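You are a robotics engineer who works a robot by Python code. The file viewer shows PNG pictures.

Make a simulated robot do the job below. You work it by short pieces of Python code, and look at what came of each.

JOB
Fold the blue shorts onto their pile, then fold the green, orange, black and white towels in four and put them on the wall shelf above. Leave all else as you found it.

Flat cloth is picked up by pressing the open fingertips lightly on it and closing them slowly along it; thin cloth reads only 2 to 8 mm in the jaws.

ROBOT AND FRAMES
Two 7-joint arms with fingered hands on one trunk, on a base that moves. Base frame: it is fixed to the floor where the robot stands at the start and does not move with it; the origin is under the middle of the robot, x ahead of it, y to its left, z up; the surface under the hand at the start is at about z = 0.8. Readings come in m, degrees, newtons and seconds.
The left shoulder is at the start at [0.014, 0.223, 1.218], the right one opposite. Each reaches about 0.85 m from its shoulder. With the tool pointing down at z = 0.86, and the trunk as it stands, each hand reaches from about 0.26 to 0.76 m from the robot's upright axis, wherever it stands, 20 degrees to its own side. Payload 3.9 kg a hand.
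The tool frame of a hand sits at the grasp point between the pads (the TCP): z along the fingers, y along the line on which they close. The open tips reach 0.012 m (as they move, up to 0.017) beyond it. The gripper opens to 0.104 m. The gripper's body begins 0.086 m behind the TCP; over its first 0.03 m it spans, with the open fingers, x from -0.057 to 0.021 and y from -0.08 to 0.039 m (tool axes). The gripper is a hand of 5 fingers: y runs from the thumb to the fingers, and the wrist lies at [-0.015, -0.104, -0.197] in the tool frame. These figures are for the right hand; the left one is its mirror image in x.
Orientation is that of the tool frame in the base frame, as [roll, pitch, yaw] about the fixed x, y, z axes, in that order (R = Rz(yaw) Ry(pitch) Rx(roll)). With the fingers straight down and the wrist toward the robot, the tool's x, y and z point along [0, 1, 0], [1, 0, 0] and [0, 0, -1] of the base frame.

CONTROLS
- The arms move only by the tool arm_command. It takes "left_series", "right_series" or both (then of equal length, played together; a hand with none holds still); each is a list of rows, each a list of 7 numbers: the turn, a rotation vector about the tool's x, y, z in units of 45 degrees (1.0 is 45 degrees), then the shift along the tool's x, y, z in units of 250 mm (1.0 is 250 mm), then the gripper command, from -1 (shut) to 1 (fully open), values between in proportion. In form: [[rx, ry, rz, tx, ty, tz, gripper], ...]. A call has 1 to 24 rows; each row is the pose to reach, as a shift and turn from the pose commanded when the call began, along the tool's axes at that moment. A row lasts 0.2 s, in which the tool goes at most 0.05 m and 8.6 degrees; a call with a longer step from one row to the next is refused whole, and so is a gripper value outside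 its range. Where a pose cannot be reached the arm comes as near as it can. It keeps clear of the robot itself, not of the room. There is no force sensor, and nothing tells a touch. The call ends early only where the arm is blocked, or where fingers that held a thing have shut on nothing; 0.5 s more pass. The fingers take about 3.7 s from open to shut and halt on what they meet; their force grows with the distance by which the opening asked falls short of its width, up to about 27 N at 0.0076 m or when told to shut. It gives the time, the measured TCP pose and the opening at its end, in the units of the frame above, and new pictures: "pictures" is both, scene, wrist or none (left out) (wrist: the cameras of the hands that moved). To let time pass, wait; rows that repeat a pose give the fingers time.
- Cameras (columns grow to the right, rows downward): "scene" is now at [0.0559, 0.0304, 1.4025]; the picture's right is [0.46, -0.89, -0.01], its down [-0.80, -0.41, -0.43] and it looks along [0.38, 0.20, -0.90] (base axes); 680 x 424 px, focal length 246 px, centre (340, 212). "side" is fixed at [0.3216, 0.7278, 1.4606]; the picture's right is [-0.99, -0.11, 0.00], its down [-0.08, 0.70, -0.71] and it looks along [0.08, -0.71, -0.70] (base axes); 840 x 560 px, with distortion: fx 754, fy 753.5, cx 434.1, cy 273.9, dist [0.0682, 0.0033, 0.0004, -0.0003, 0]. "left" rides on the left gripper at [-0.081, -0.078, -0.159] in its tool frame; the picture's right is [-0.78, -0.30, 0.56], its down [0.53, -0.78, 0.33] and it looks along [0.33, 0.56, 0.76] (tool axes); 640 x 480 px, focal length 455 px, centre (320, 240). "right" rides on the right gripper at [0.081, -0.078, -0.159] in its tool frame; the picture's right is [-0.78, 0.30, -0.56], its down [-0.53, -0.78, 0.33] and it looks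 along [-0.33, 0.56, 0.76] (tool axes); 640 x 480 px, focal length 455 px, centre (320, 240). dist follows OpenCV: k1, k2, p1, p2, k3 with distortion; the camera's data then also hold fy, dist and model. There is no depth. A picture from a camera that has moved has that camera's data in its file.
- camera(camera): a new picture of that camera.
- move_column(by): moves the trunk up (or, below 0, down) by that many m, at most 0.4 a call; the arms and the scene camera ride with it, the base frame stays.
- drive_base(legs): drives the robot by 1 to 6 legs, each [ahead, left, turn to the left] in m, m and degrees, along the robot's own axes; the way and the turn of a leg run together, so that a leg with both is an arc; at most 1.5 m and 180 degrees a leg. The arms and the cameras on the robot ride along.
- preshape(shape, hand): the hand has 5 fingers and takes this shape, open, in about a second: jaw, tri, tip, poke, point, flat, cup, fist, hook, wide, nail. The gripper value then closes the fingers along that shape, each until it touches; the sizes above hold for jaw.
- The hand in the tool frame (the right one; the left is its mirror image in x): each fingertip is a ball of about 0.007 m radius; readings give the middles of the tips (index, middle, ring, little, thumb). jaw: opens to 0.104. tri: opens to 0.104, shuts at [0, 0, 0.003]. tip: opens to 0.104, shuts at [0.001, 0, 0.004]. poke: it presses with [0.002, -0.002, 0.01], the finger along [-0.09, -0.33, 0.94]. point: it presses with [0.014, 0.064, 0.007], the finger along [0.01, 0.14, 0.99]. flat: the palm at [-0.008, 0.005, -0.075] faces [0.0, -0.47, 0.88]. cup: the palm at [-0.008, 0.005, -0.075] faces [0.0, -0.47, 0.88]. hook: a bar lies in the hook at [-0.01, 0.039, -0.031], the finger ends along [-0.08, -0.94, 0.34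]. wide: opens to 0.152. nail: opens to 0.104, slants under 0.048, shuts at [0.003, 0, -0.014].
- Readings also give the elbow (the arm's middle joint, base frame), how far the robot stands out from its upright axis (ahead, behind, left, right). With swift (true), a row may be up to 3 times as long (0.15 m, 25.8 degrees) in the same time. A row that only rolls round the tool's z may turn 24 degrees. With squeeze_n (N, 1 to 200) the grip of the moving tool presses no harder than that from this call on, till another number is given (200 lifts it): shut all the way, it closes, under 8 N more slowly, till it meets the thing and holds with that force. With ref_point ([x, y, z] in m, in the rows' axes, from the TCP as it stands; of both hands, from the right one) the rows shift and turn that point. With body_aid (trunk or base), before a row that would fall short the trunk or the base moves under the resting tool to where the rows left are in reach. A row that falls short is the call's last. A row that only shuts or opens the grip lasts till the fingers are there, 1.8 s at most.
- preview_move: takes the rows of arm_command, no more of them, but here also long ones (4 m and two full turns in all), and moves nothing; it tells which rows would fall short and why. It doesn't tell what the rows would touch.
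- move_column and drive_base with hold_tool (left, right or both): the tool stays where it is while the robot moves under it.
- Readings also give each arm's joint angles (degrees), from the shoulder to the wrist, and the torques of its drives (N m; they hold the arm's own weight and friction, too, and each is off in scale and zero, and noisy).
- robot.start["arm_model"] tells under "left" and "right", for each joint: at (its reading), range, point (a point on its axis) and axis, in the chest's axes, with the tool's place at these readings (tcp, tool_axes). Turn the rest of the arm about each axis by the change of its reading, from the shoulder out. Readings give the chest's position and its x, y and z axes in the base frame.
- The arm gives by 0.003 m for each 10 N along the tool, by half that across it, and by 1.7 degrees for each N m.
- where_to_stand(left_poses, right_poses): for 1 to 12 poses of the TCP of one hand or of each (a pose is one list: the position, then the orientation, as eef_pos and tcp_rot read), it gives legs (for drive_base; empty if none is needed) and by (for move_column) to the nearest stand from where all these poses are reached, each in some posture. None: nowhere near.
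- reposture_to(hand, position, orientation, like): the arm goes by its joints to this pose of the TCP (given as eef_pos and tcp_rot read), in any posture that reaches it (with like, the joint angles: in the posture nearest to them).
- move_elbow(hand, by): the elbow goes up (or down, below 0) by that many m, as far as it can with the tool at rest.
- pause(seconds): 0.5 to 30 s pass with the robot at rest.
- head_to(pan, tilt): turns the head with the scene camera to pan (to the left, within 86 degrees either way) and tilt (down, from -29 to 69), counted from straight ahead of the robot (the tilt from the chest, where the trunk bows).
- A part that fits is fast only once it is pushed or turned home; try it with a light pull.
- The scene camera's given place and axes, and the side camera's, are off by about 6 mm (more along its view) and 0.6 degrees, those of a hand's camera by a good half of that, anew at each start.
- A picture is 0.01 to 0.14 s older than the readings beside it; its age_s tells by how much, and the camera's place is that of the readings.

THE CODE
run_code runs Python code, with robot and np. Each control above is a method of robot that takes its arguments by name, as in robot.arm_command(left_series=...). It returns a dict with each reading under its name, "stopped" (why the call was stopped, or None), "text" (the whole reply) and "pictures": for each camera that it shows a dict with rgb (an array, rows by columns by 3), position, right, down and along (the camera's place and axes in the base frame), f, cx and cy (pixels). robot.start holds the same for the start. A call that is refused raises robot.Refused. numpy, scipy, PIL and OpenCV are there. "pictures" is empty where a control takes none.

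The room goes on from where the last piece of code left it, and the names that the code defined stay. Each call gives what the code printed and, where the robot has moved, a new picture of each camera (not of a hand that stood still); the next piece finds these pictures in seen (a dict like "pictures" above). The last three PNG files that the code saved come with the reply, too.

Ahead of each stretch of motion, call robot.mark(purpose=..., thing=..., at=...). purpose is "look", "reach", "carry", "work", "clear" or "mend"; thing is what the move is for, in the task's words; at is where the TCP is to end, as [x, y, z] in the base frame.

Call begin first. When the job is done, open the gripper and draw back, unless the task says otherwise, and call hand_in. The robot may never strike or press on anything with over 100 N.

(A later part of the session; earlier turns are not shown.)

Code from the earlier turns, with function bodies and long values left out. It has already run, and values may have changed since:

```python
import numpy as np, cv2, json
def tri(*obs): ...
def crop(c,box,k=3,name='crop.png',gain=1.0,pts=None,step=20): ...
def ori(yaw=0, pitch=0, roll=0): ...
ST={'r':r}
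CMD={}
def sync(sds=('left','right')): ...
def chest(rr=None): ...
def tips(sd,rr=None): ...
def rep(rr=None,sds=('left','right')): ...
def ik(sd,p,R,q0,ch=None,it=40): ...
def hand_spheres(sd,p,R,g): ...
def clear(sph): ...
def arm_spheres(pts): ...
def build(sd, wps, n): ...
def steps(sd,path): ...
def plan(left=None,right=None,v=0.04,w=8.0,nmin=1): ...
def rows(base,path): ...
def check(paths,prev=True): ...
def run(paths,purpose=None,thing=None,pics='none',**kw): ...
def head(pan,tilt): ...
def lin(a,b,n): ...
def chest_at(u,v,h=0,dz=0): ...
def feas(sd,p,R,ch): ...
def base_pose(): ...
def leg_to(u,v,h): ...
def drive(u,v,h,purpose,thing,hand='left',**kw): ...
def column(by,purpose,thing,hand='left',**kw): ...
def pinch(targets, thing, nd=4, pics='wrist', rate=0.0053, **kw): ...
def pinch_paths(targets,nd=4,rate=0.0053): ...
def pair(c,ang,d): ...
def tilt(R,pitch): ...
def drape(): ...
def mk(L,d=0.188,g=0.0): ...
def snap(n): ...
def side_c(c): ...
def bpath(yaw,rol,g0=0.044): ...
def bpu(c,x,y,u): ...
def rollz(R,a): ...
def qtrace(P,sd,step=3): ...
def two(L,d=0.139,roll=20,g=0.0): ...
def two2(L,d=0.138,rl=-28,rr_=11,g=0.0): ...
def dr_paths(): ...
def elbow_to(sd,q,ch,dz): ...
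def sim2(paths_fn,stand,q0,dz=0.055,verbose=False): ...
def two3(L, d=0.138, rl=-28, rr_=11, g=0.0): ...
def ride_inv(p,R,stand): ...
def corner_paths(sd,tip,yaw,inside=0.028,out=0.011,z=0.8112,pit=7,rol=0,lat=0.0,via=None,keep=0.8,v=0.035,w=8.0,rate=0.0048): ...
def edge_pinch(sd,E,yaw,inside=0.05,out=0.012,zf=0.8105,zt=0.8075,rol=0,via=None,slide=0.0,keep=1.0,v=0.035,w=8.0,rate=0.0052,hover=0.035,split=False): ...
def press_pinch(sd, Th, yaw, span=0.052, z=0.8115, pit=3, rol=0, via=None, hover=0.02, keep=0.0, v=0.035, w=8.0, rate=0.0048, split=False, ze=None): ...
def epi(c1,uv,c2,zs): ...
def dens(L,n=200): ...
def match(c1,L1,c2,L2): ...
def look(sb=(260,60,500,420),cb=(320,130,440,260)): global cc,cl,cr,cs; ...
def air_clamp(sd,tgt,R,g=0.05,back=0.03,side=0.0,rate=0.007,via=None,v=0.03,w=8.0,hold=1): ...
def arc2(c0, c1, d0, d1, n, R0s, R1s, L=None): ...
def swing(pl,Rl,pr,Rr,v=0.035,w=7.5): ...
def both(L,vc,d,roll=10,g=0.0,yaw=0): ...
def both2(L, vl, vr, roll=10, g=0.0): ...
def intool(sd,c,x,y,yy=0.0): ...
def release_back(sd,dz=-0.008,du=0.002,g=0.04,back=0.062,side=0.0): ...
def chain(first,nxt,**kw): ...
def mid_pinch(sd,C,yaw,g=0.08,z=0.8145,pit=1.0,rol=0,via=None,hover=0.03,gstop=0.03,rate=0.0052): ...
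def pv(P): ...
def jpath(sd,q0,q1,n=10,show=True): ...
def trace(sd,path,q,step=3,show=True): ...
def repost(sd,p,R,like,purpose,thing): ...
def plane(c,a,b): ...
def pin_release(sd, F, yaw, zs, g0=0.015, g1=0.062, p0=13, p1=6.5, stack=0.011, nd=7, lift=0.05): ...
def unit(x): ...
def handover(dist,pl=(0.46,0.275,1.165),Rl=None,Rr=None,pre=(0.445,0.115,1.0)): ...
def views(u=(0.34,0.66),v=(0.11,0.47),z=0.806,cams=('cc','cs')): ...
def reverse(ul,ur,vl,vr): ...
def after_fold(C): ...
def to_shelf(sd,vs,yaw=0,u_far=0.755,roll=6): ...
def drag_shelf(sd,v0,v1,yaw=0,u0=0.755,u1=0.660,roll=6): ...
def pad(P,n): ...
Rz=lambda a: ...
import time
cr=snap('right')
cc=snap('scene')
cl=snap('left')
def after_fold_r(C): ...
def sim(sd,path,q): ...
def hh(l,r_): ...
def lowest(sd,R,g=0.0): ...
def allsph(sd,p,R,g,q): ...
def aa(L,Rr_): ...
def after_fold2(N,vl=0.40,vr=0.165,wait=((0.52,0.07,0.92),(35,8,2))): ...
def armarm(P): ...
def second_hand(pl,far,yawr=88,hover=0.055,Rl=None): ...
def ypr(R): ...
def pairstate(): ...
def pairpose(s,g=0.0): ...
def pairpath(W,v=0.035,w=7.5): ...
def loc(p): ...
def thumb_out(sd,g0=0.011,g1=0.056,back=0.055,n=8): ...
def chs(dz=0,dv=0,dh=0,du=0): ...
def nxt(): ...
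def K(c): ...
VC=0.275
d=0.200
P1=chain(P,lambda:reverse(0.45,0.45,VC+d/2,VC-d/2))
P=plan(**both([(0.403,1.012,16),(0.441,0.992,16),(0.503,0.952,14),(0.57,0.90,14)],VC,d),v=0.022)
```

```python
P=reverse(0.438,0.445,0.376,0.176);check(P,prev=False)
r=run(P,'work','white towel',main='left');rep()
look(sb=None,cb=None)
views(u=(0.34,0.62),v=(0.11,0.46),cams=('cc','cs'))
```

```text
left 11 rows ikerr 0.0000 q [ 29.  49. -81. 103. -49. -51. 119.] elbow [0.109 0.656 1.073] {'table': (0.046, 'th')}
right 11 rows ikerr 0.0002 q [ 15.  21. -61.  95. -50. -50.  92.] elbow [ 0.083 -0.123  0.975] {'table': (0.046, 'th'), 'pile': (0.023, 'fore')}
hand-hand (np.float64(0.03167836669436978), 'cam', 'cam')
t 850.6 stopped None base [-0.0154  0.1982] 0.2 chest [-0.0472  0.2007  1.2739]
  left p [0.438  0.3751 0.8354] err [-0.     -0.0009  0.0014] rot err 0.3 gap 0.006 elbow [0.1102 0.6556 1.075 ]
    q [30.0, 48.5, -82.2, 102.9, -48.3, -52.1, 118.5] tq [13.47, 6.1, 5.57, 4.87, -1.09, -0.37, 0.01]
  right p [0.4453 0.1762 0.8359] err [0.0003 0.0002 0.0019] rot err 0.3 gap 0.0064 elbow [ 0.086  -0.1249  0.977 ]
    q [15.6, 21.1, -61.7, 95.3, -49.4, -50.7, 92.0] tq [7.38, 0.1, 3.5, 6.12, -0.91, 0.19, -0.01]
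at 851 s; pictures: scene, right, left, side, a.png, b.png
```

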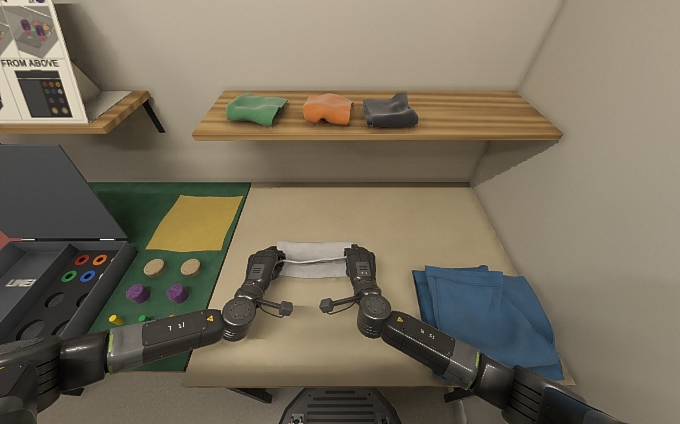

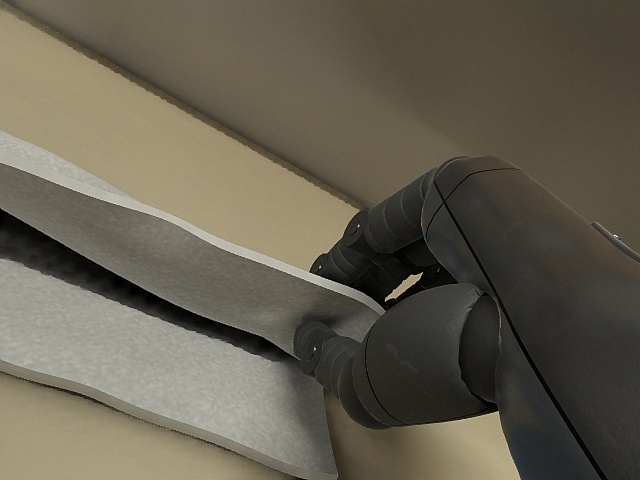

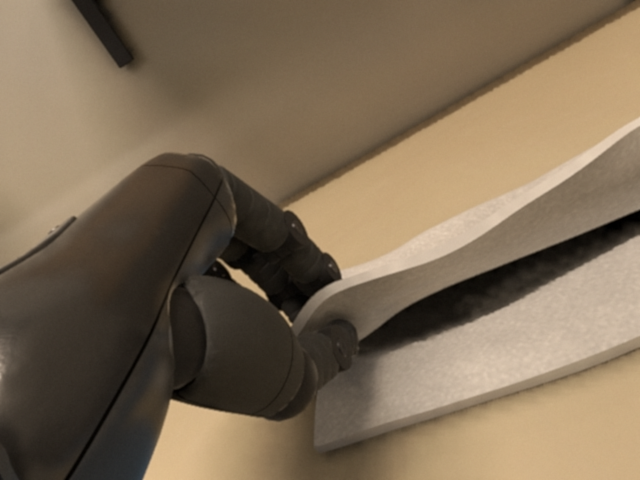

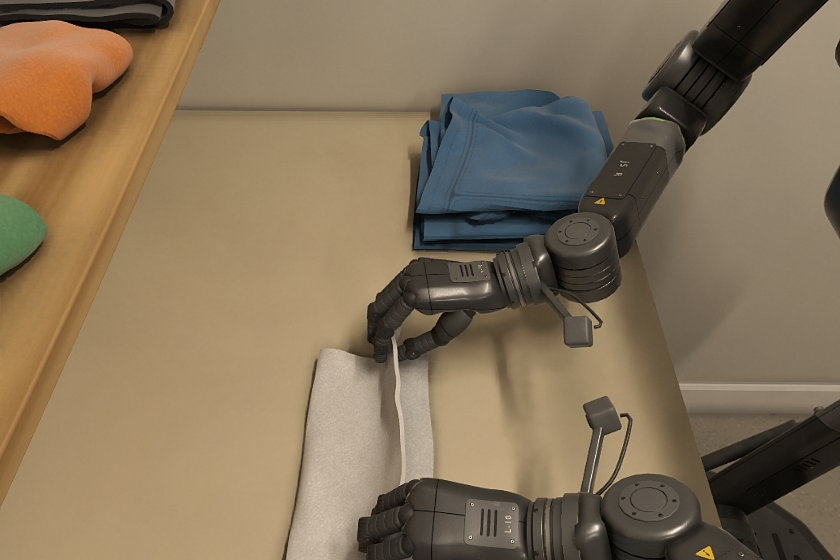

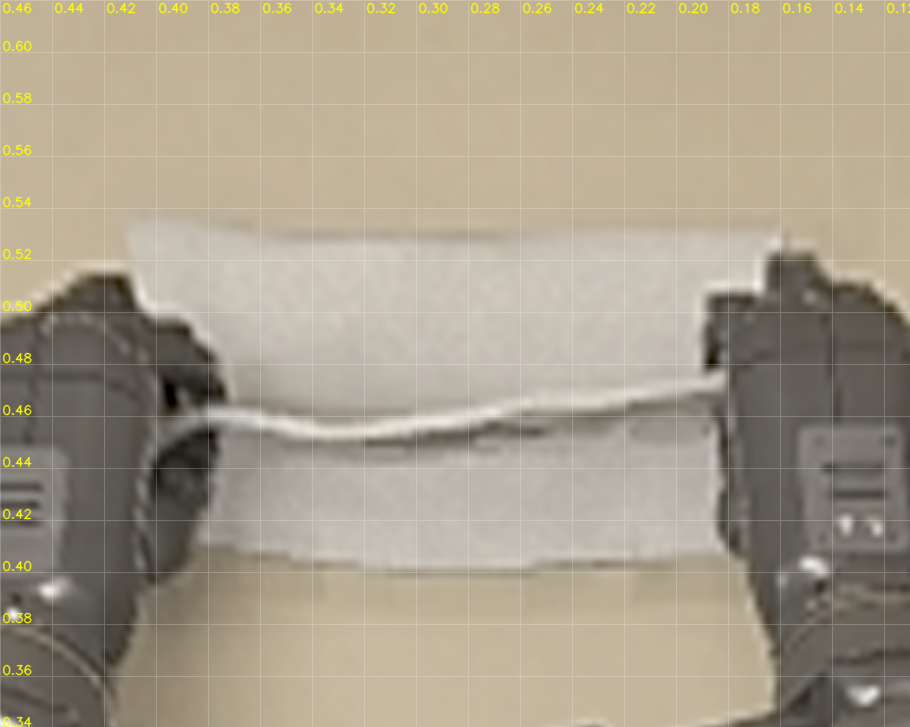

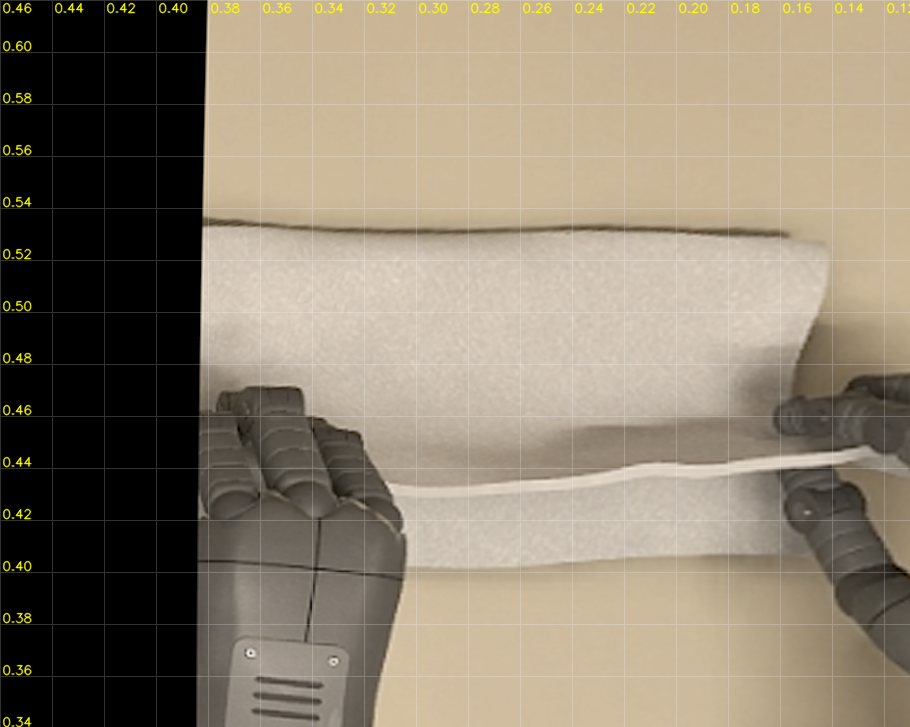

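```python
P0={'left':release_back('left',side=0.004,back=0.068,du=0.0,dz=-0.006),'right':release_back('right',side=-0.004,back=0.072,du=0.0,dz=-0.005)}
N=np.array([0.436,0.277])
def after_fold2(N,vl=0.385,vr=0.17,wait=((0.52,0.062,0.92),(35,8,2))):
    return plan(left=[((N[0]-0.05,vl-0.01,0.885),ori(8,22,-12),0.056),((N[0]-0.025,N[1]+0.05,0.89),ori(46,8,-14),0.068),((N[0]-0.001,N[1]+0.003,0.846),ori(80,2,-8),0.08)],
                right=[((0.40,vr-0.035,0.895),ori(5,22,10),0.055),((0.46,0.088,0.925),ori(18,14,6),0.066),(wait[0],ori(*wait[1]),0.078)],v=0.035)
P=chain(P0,lambda:after_fold2(N));check(P);armarm(P)
for sd in P:qtrace(P,sd,3);print(sim(sd,P[sd],ST['r'][sd+'_joint angles']))
```

```text
left 24 rows ikerr 0.0003 q [  29.   -4.  -45.   79.  -22. -115.  116.] elbow [0.16  0.389 0.995] {'table': (0.04, 'th')}
right 24 rows ikerr 0.0002 q [ 56.  43. -72.  92.  56. -40.  16.] elbow [ 0.203 -0.233  1.138] {'table': (0.041, 'th'), 'wall': (0.036, 'elbow'), 'pile': (0.02, 'fore')}
hand-hand (np.float64(0.024721116406654933), 'wrist', 'cam')
preview: every row is in reach
left fingertips at the last pose, as now bent (base frame): [[0.407, 0.337, 0.844], [0.39, 0.338, 0.843], [0.374, 0.334, 0.843], [0.356, 0.336, 0.854], [0.401, 0.322, 0.846]]
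right fingertips at the last pose, as now bent (base frame): [[0.512, 0.134, 0.92], [0.522, 0.12, 0.919], [0.53, 0.106, 0.921], [0.541, 0.095, 0.933], [0.505, 0.121, 0.92]]
arm-arm (0.025, 'wrist', 'cam')
    [30, 48, -82, 101, -50, -51, 120]
    [29, 49, -83, 104, -50, -53, 119]
    [28, 51, -83, 107, -50, -54, 118]
    [27, 54, -83, 115, -45, -58, 114]
    [33, 53, -80, 123, -20, -68, 104]
    [33, 39, -73, 120, -10, -92, 107]
    [35, 22, -66, 107, -5, -110, 114]
    [28, 4, -51, 89, -18, -115, 112]
    [29, -4, -45, 79, -22, -115, 116]
(array([  29.,   -4.,  -45.,   79.,  -22., -115.,  116.]), array([0.16 , 0.389, 0.995]), 'vmin', np.float64(0.389), 'margin', 0)
    [16, 21, -62, 94, -50, -50, 93]
    [14, 22, -62, 97, -50, -51, 92]
    [13, 23, -62, 99, -50, -53, 91]
    [10, 26, -63, 108, -47, -56, 87]
    [16, 32, -61, 117, -25, -59, 76]
    [28, 40, -59, 118, 1, -57, 65]
    [42, 45, -63, 109, 26, -49, 47]
    [52, 45, -69, 98, 46, -42, 27]
    [56, 43, -72, 92, 56, -40, 16]
(array([ 56.,  43., -72.,  92.,  56., -40.,  16.]), array([ 0.203, -0.233,  1.138]), 'vmin', np.float64(-0.242), 'margin', 25)
at 851 s; pictures: scene, side
```

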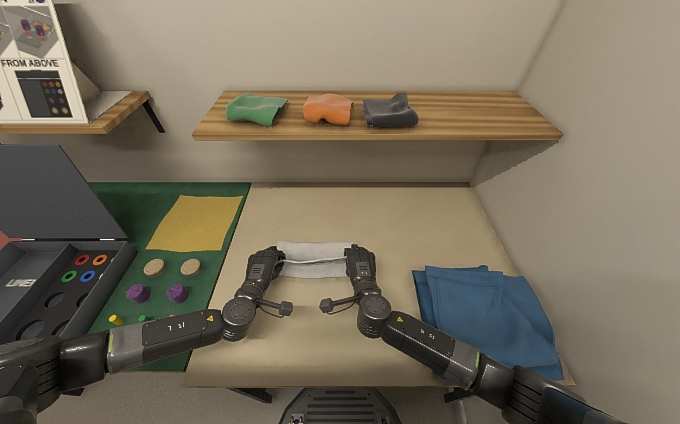

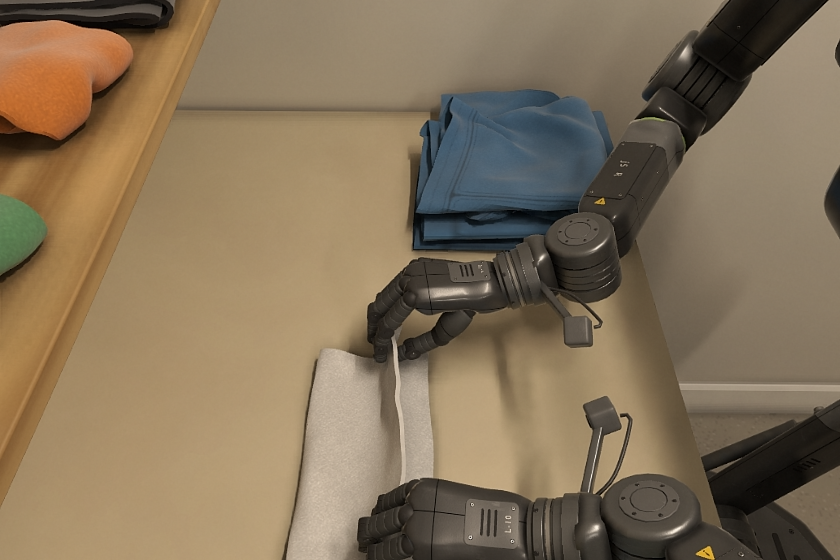

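```python
def after_fold2(N,vl=0.385,vr=0.17,wait=((0.535,0.066,0.915),(28,9,0))):
    return plan(left=[((N[0]-0.048,vl-0.01,0.885),ori(8,23,-14),0.056),((N[0]-0.02,N[1]+0.05,0.89),ori(44,10,-20),0.068),((N[0]+0.002,N[1]+0.004,0.85),ori(74,2,-13),0.08)],
                right=[((0.40,vr-0.035,0.895),ori(4,22,9),0.055),((0.465,0.095,0.922),ori(14,14,4),0.066),(wait[0],ori(*wait[1]),0.078)],v=0.035)
P=chain(P0,lambda:after_fold2(N));check(P);armarm(P)
for sd in P:print(sim(sd,P[sd],ST['r'][sd+'_joint angles']))
```

```text
left 23 rows ikerr 0.0002 q [  34.    6.  -60.   85.   -7. -113.  126.] elbow [0.184 0.442 1.009] {'table': (0.04, 'th')}
right 23 rows ikerr 0.0002 q [ 51.  39. -66.  91.  42. -45.  26.] elbow [ 0.202 -0.216  1.113] {'table': (0.041, 'th'), 'wall': (0.056, 'elbow'), 'pile': (0.02, 'fore')}
hand-hand (np.float64(0.024495066954464878), 'wrist', 'cam')
preview: every row is in reach
left fingertips at the last pose, as now bent (base frame): [[0.411, 0.338, 0.849], [0.395, 0.34, 0.846], [0.378, 0.338, 0.844], [0.36, 0.343, 0.855], [0.403, 0.324, 0.85]]
right fingertips at the last pose, as now bent (base frame): [[0.528, 0.139, 0.915], [0.536, 0.124, 0.915], [0.543, 0.109, 0.917], [0.551, 0.097, 0.93], [0.52, 0.127, 0.915]]
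arm-arm (0.024, 'wrist', 'cam')
(array([  34.,    6.,  -60.,   85.,   -7., -113.,  126.]), array([0.184, 0.442, 1.009]), 'vmin', np.float64(0.442), 'margin', 2)
(array([ 51.,  39., -66.,  91.,  42., -45.,  26.]), array([ 0.202, -0.216,  1.113]), 'vmin', np.float64(-0.222), 'margin', 25)
at 851 s; pictures: scene, side
```

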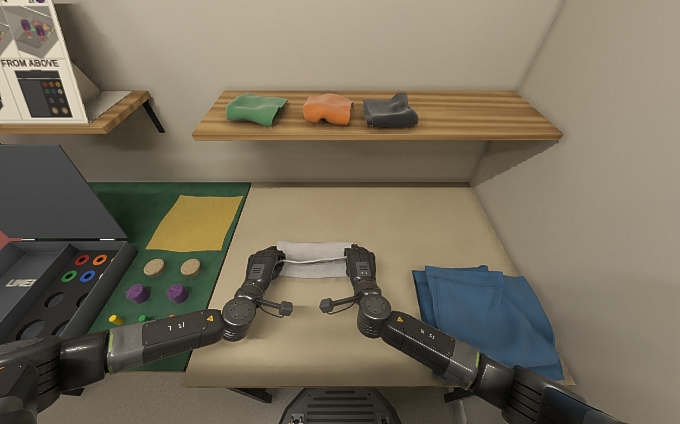

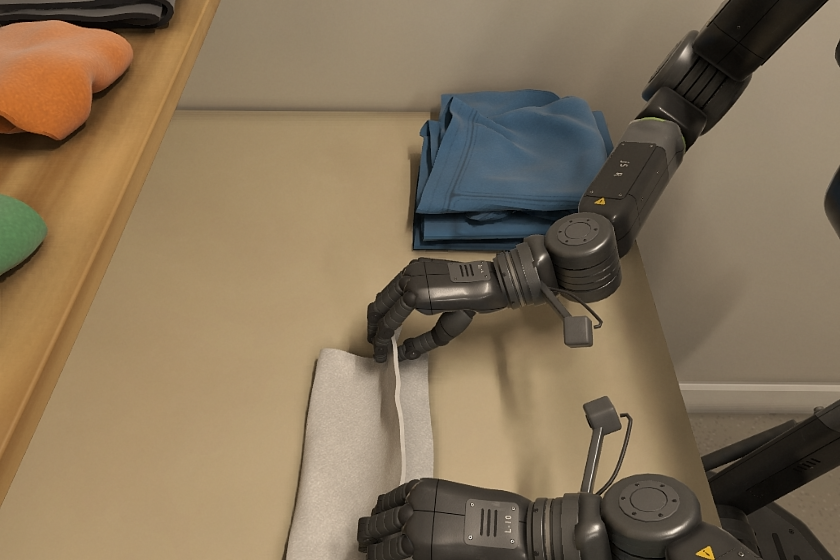

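```python
P=chain(P0,lambda:after_fold2(N,wait=((0.54,0.056,0.915),(26,9,0))));check(P,prev=False)
n0=len(P0['left'])
r=run({sd:P[sd][:n0] for sd in P},'clear','white towel',main='left')
if not r['stopped']: r=run({sd:P[sd][n0:] for sd in P},'reach','white towel',main='left')
rep()
look(sb=None,cb=None)
views(u=(0.34,0.62),v=(0.11,0.46),cams=('cc','cs','cl'),z=0.81)
```

```text
left 23 rows ikerr 0.0002 q [  34.    6.  -60.   85.   -7. -113.  126.] elbow [0.184 0.442 1.009] {'table': (0.04, 'th')}
right 23 rows ikerr 0.0002 q [ 50.  40. -65.  91.  41. -45.  27.] elbow [ 0.201 -0.218  1.113] {'table': (0.041, 'th'), 'wall': (0.055, 'elbow'), 'pile': (0.02, 'fore')}
hand-hand (np.float64(0.03194219289891641), 'cam', 'cam')
t 857.8 stopped None base [-0.0154  0.1982] 0.2 chest [-0.0458  0.1985  1.2755]
  left p [0.4387 0.2806 0.8514] err [ 0.0007 -0.0004  0.0014] rot err 0.5 gap 0.0822 elbow [0.1839 0.4426 1.01  ]
    q [34.0, 6.5, -59.0, 86.0, -7.1, -113.6, 125.2] tq [17.19, -4.1, 3.72, 6.42, -1.05, -0.16, 0.0]
  right p [0.5395 0.0558 0.917 ] err [-0.0005 -0.0002  0.002 ] rot err 0.5 gap 0.0762 elbow [ 0.1998 -0.2188  1.113 ]
    q [50.0, 39.8, -64.4, 91.9, 40.6, -46.0, 28.2] tq [13.4, 2.85, 6.51, 3.88, -0.35, 0.79, -0.05]
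at 858 s; pictures: scene, right, left, side, a.png, b.png, c.png
```

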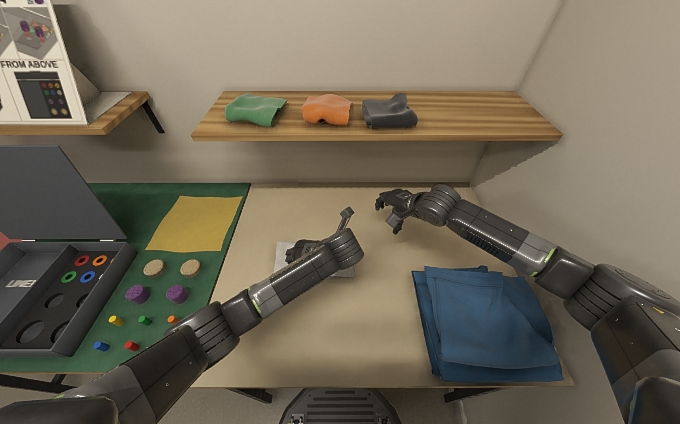

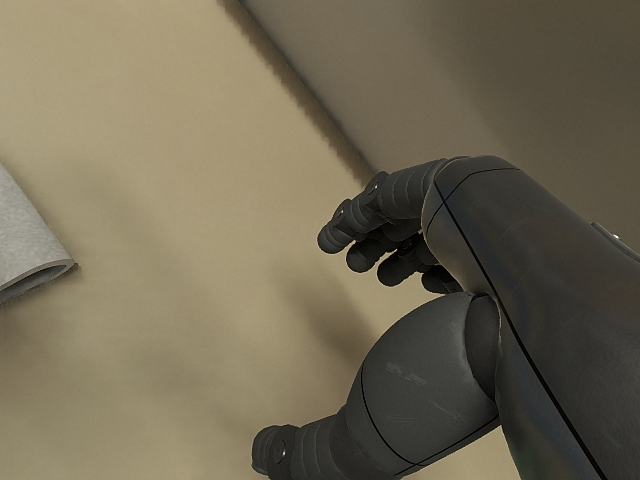

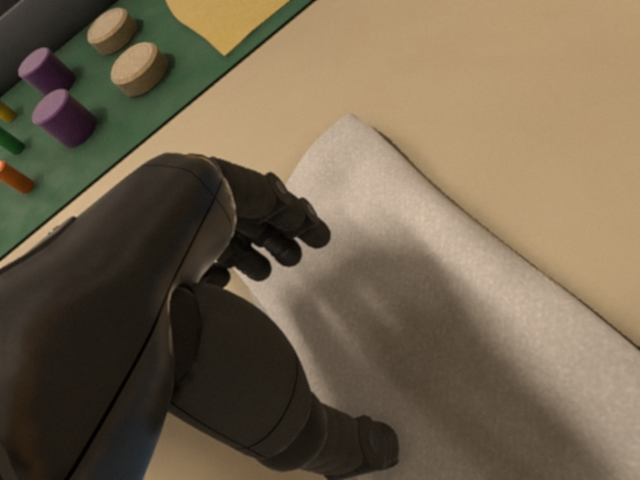

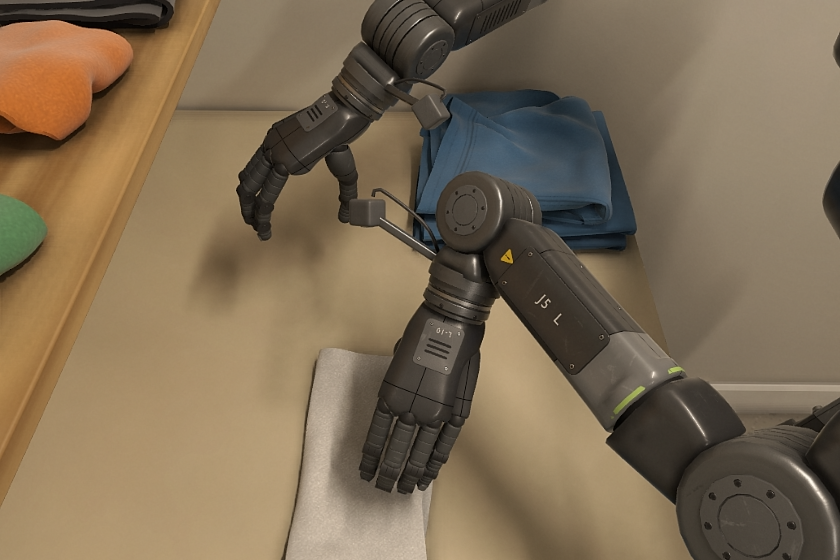

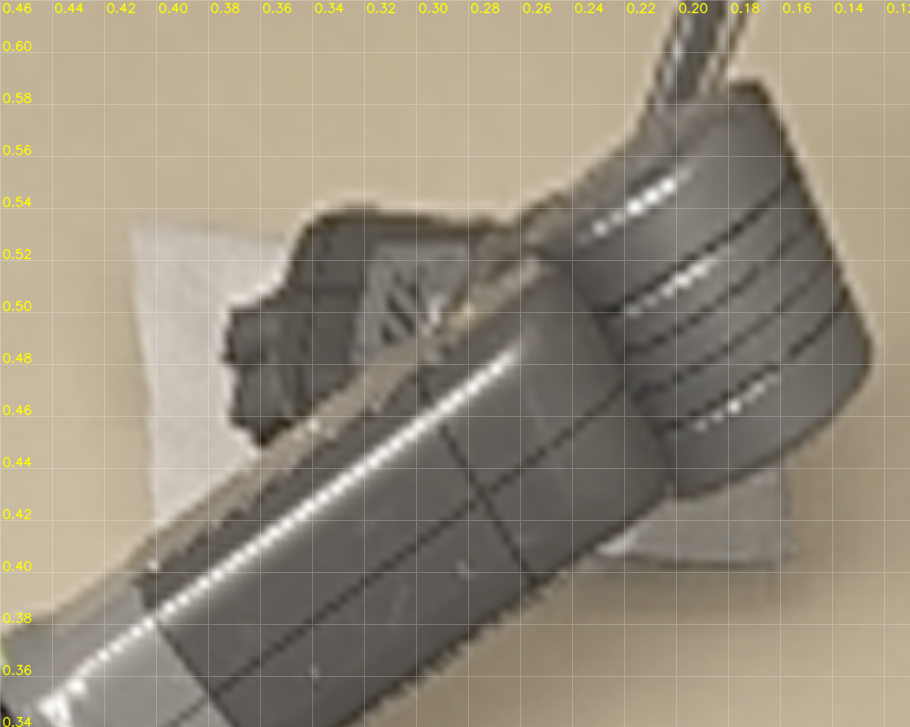

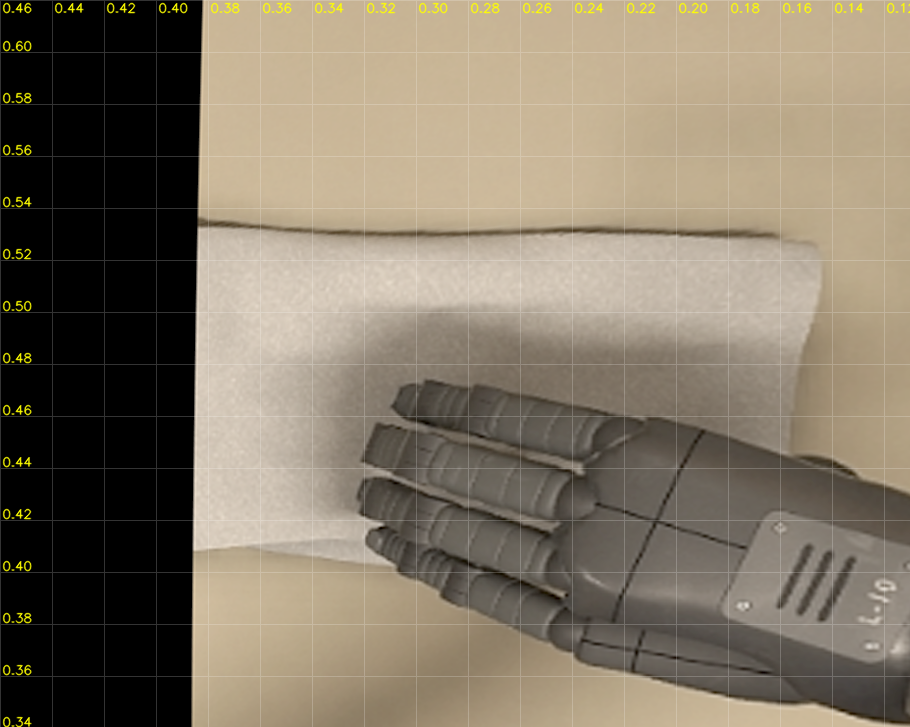

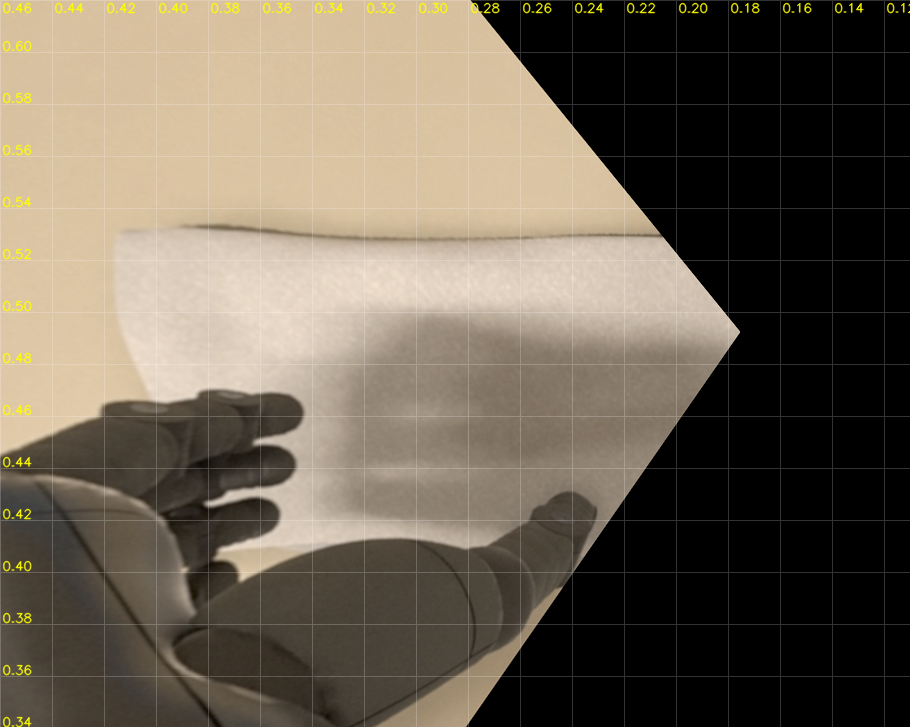

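```python
P={'left':mid_pinch('left',(0.436,0.279),86,rol=-5,gstop=0.03,hover=0.014,z=0.8148)}
check(P);qtrace(P,'left',3);armarm(P)
print(robot.preview_move(left_series=rows(CMD['left'],P['left']))['text'])
```

```text
left 15 rows ikerr 0.0003 q [  31.   -5.  -45.   68.  -16. -113.  123.] elbow [0.174 0.379 1.006] {'table': (0.048, 'f')}
preview: every row is in reach
left fingertips at the last pose, as now bent (base frame): [[0.405, 0.375, 0.813], [0.389, 0.374, 0.812], [0.371, 0.373, 0.813], [0.356, 0.371, 0.827], [0.404, 0.28, 0.812]]
    [33, 2, -54, 79, -9, -115, 125]
    [31, -5, -45, 69, -17, -114, 122]
    [31, -5, -45, 68, -16, -113, 123]
    [31, -5, -45, 68, -16, -113, 123]
    [31, -5, -45, 68, -16, -113, 123]
    [31, -5, -45, 68, -16, -113, 123]
arm-arm (0.005, 'wrist', 'cam')
every row is in reach
left fingertips at the last pose, as now bent (base frame): [[0.405, 0.375, 0.813], [0.389, 0.374, 0.812], [0.371, 0.373, 0.813], [0.356, 0.371, 0.827], [0.404, 0.28, 0.812]]
at 858 s; pictures: scene, side
```

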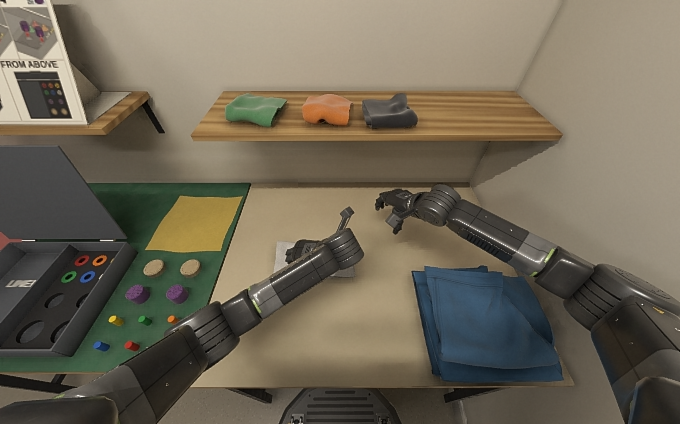

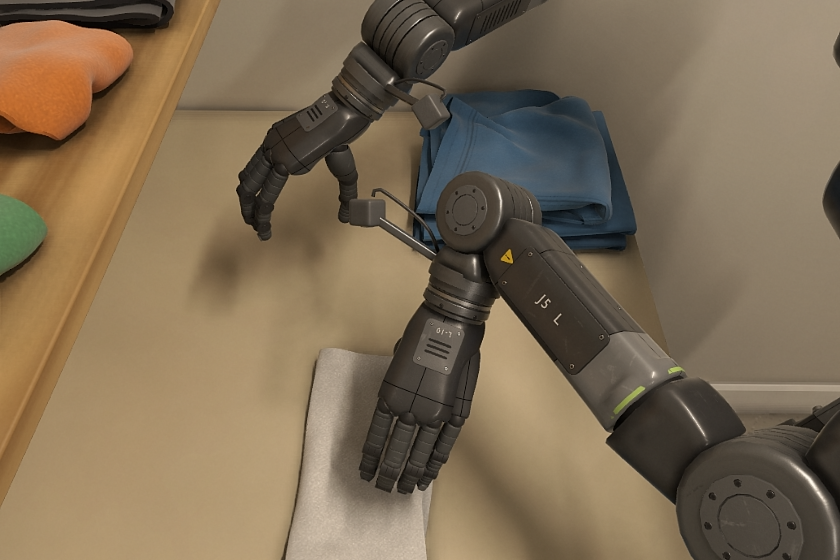

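```python
r=run(P,'reach','white towel');rep()
look(sb=(230,330,470,560),cb=None)
crop(cl,(150,60,640,480),1.8,'b.png',gain=1.3)
```

```text
t 862.4 stopped None base [-0.0154  0.1982] 0.2 chest [-0.046   0.1981  1.2744]
  left p [0.4379 0.2788 0.8176] err [ 0.0019 -0.0002  0.0028] rot err 0.4 gap 0.0253 elbow [0.1744 0.3792 1.005 ]
    q [31.6, -5.2, -45.1, 68.5, -16.0, -114.1, 122.8] tq [15.68, -6.79, 1.2, 5.96, -0.1, 0.05, 0.0]
  right p [0.5397 0.0561 0.9164] err [-0.0003  0.0001  0.0014] rot err 0.5 gap 0.0762 elbow [ 0.1998 -0.2188  1.112 ]
    q [50.1, 39.7, -64.4, 91.8, 40.6, -46.1, 28.2] tq [13.9, 2.06, 6.57, 3.32, -0.37, 0.78, -0.01]
at 862 s; pictures: scene, left, side, a.png, b.png
```

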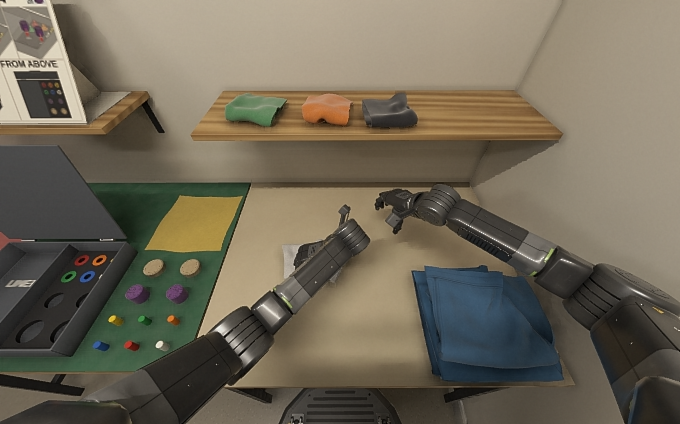

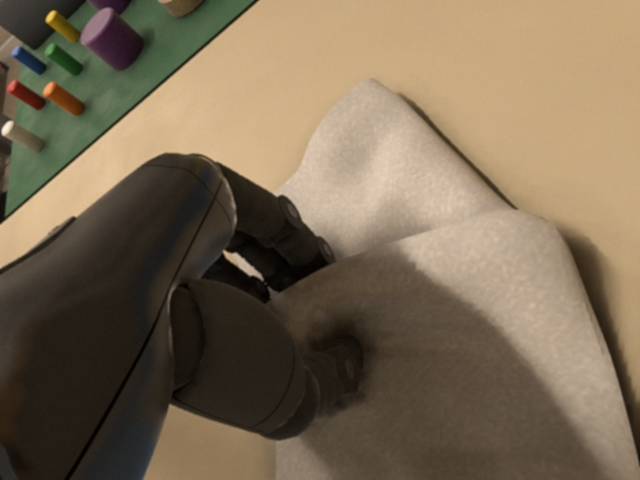

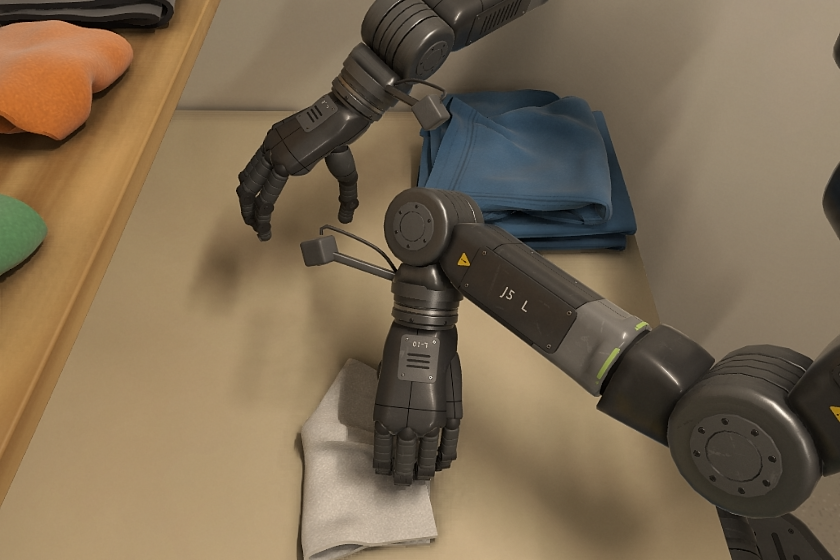

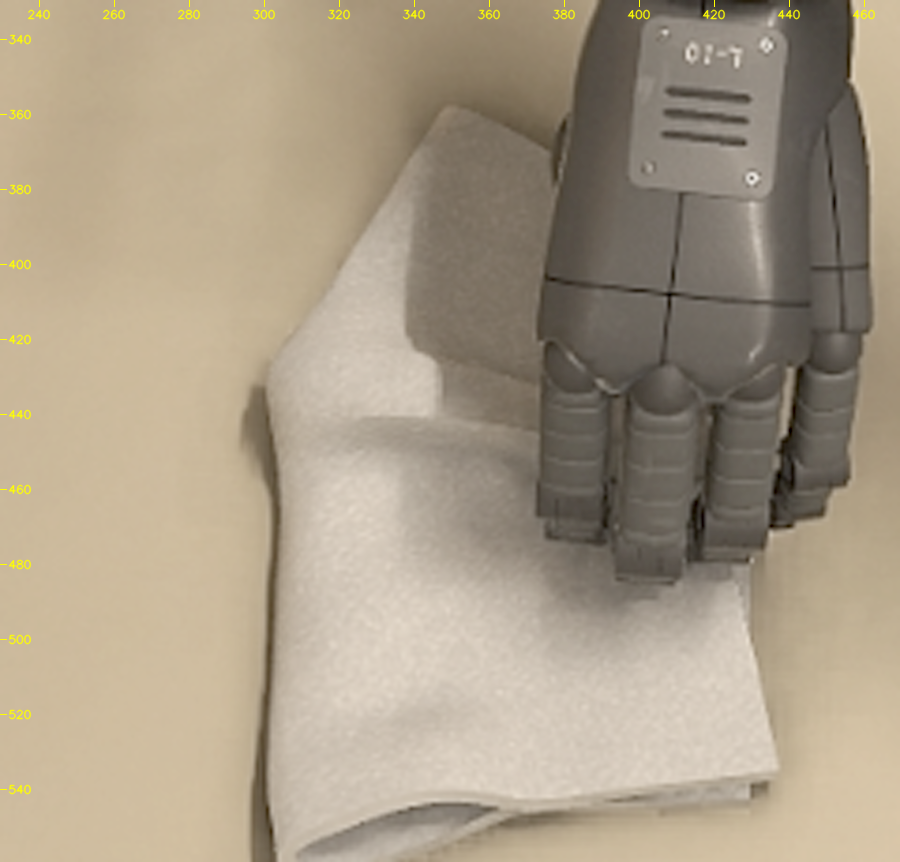

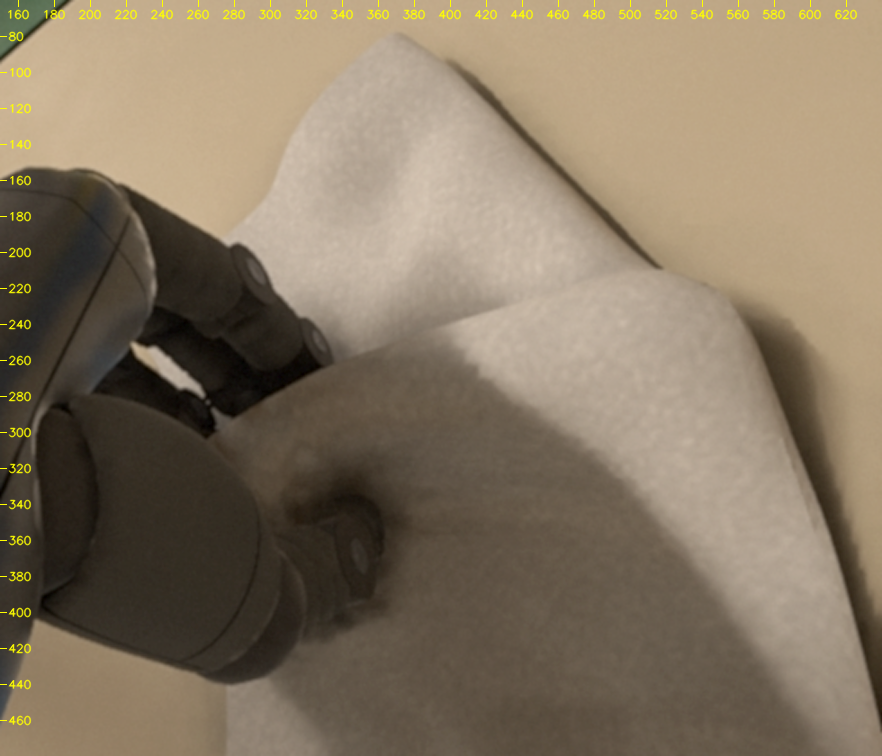

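```python
p,R,g=CMD['left']
cl_=lin((p,R,g),(p+[0,0,0.0015],R,0.0),5)+[(p+[0,0,0.0015],R,0.0)]
def second_hand(pl,far,yawr=88,hover=0.055,Rl=None):
    n=15
    L=build('left',[(pl,Rl,0.0)],8);L=pad(L,n)
    Rr_=build('right',[((far[0]+0.03,0.09,0.912),ori(42,6,1),0.078),((far[0]+0.014,far[1]-0.09,0.895),ori(68,2,0),0.072),((far[0],far[1],0.8145+hover),ori(yawr,1,0),0.066)],n)
    return {'left':L,'right':Rr_}
P=chain({'left':cl_,'right':[CMD['right']]*len(cl_)},lambda:second_hand((0.428,0.277,0.834),(0.499,0.271),Rl=ori(79,-26,-24)))
check(P);armarm(P)
for sd in P:print(steps(sd,P[sd]),sim(sd,P[sd],ST['r'][sd+'_joint angles']))
```

```text
left 21 rows ikerr 0.0003 q [ 16.   9. -36.  99.  -3. -95. 127.] elbow [0.099 0.458 0.967] {'table': (0.041, 'f')}
right 21 rows ikerr 0.0000 q [ 61.   4. -74.  49.  91. -56. -56.] elbow [ 0.283 -0.029  1.121] {'shelf': (0.048, 'wrist'), 'wall': (0.059, 'elbow')}
hand-hand (np.float64(0.010460214495494918), 'wrist', 'cam')
preview: every row is in reach
left fingertips at the last pose, as now bent (base frame): [[0.402, 0.339, 0.828], [0.386, 0.339, 0.821], [0.369, 0.335, 0.819], [0.352, 0.34, 0.822], [0.394, 0.313, 0.841]]
right fingertips at the last pose, as now bent (base frame): [[0.455, 0.373, 0.868], [0.472, 0.375, 0.868], [0.489, 0.377, 0.872], [0.504, 0.378, 0.886], [0.468, 0.281, 0.867]]
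arm-arm (0.01, 'wrist', 'cam')
(np.float64(0.0029556938583797433), np.float64(4.957926989692005)) (array([ 16.,   9., -36.,  99.,  -3., -95., 127.]), array([0.099, 0.458, 0.967]), 'vmin', np.float64(0.379), 'margin', 1)
(np.float64(0.02114206096812183), np.float64(5.339720308278417)) (array([ 61.,   4., -74.,  49.,  91., -56., -56.]), array([ 0.283, -0.029,  1.121]), 'vmin', np.float64(-0.219), 'margin', 27)
at 862 s; pictures: scene, side
```

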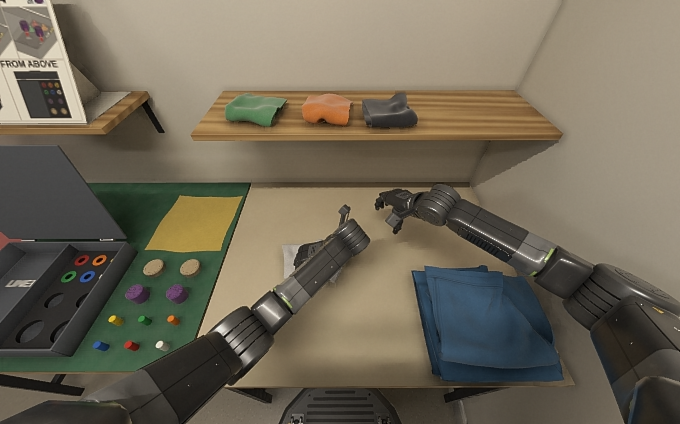

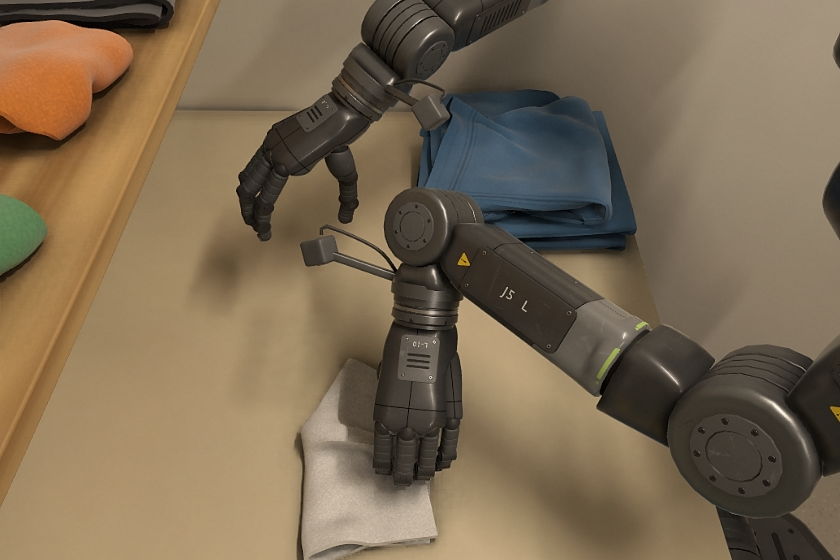

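```python
r=run(P,'reach','white towel',main='right',squeeze_n=12);rep()
look(sb=(230,330,470,560),cb=None)
crop(cl,(150,60,640,480),1.8,'b.png',gain=1.3)
crop(cr,(0,60,490,480),1.8,'c.png',gain=1.3)
```

```text
t 868.4 stopped None base [-0.0154  0.1982] 0.2 chest [-0.0454  0.2003  1.2741]
  left p [0.4288 0.2767 0.8348] err [ 0.0008 -0.0003  0.0008] rot err 0.2 gap 0.0133 elbow [0.1193 0.4844 0.978 ]
    q [20.6, 13.2, -43.2, 99.3, 2.5, -96.0, 133.9] tq [13.91, -2.51, 2.88, 7.11, -0.74, 0.55, 0.06]
  right p [0.4997 0.2718 0.8714] err [0.0007 0.0008 0.0019] rot err 0.3 gap 0.0652 elbow [ 0.2813 -0.031   1.12  ]
    q [60.8, 4.6, -72.7, 50.7, 89.2, -56.9, -55.3] tq [15.93, -1.44, 5.1, 3.98, 0.52, 0.39, -0.03]
at 868 s; pictures: scene, right, left, side, a.png, b.png, c.png
```

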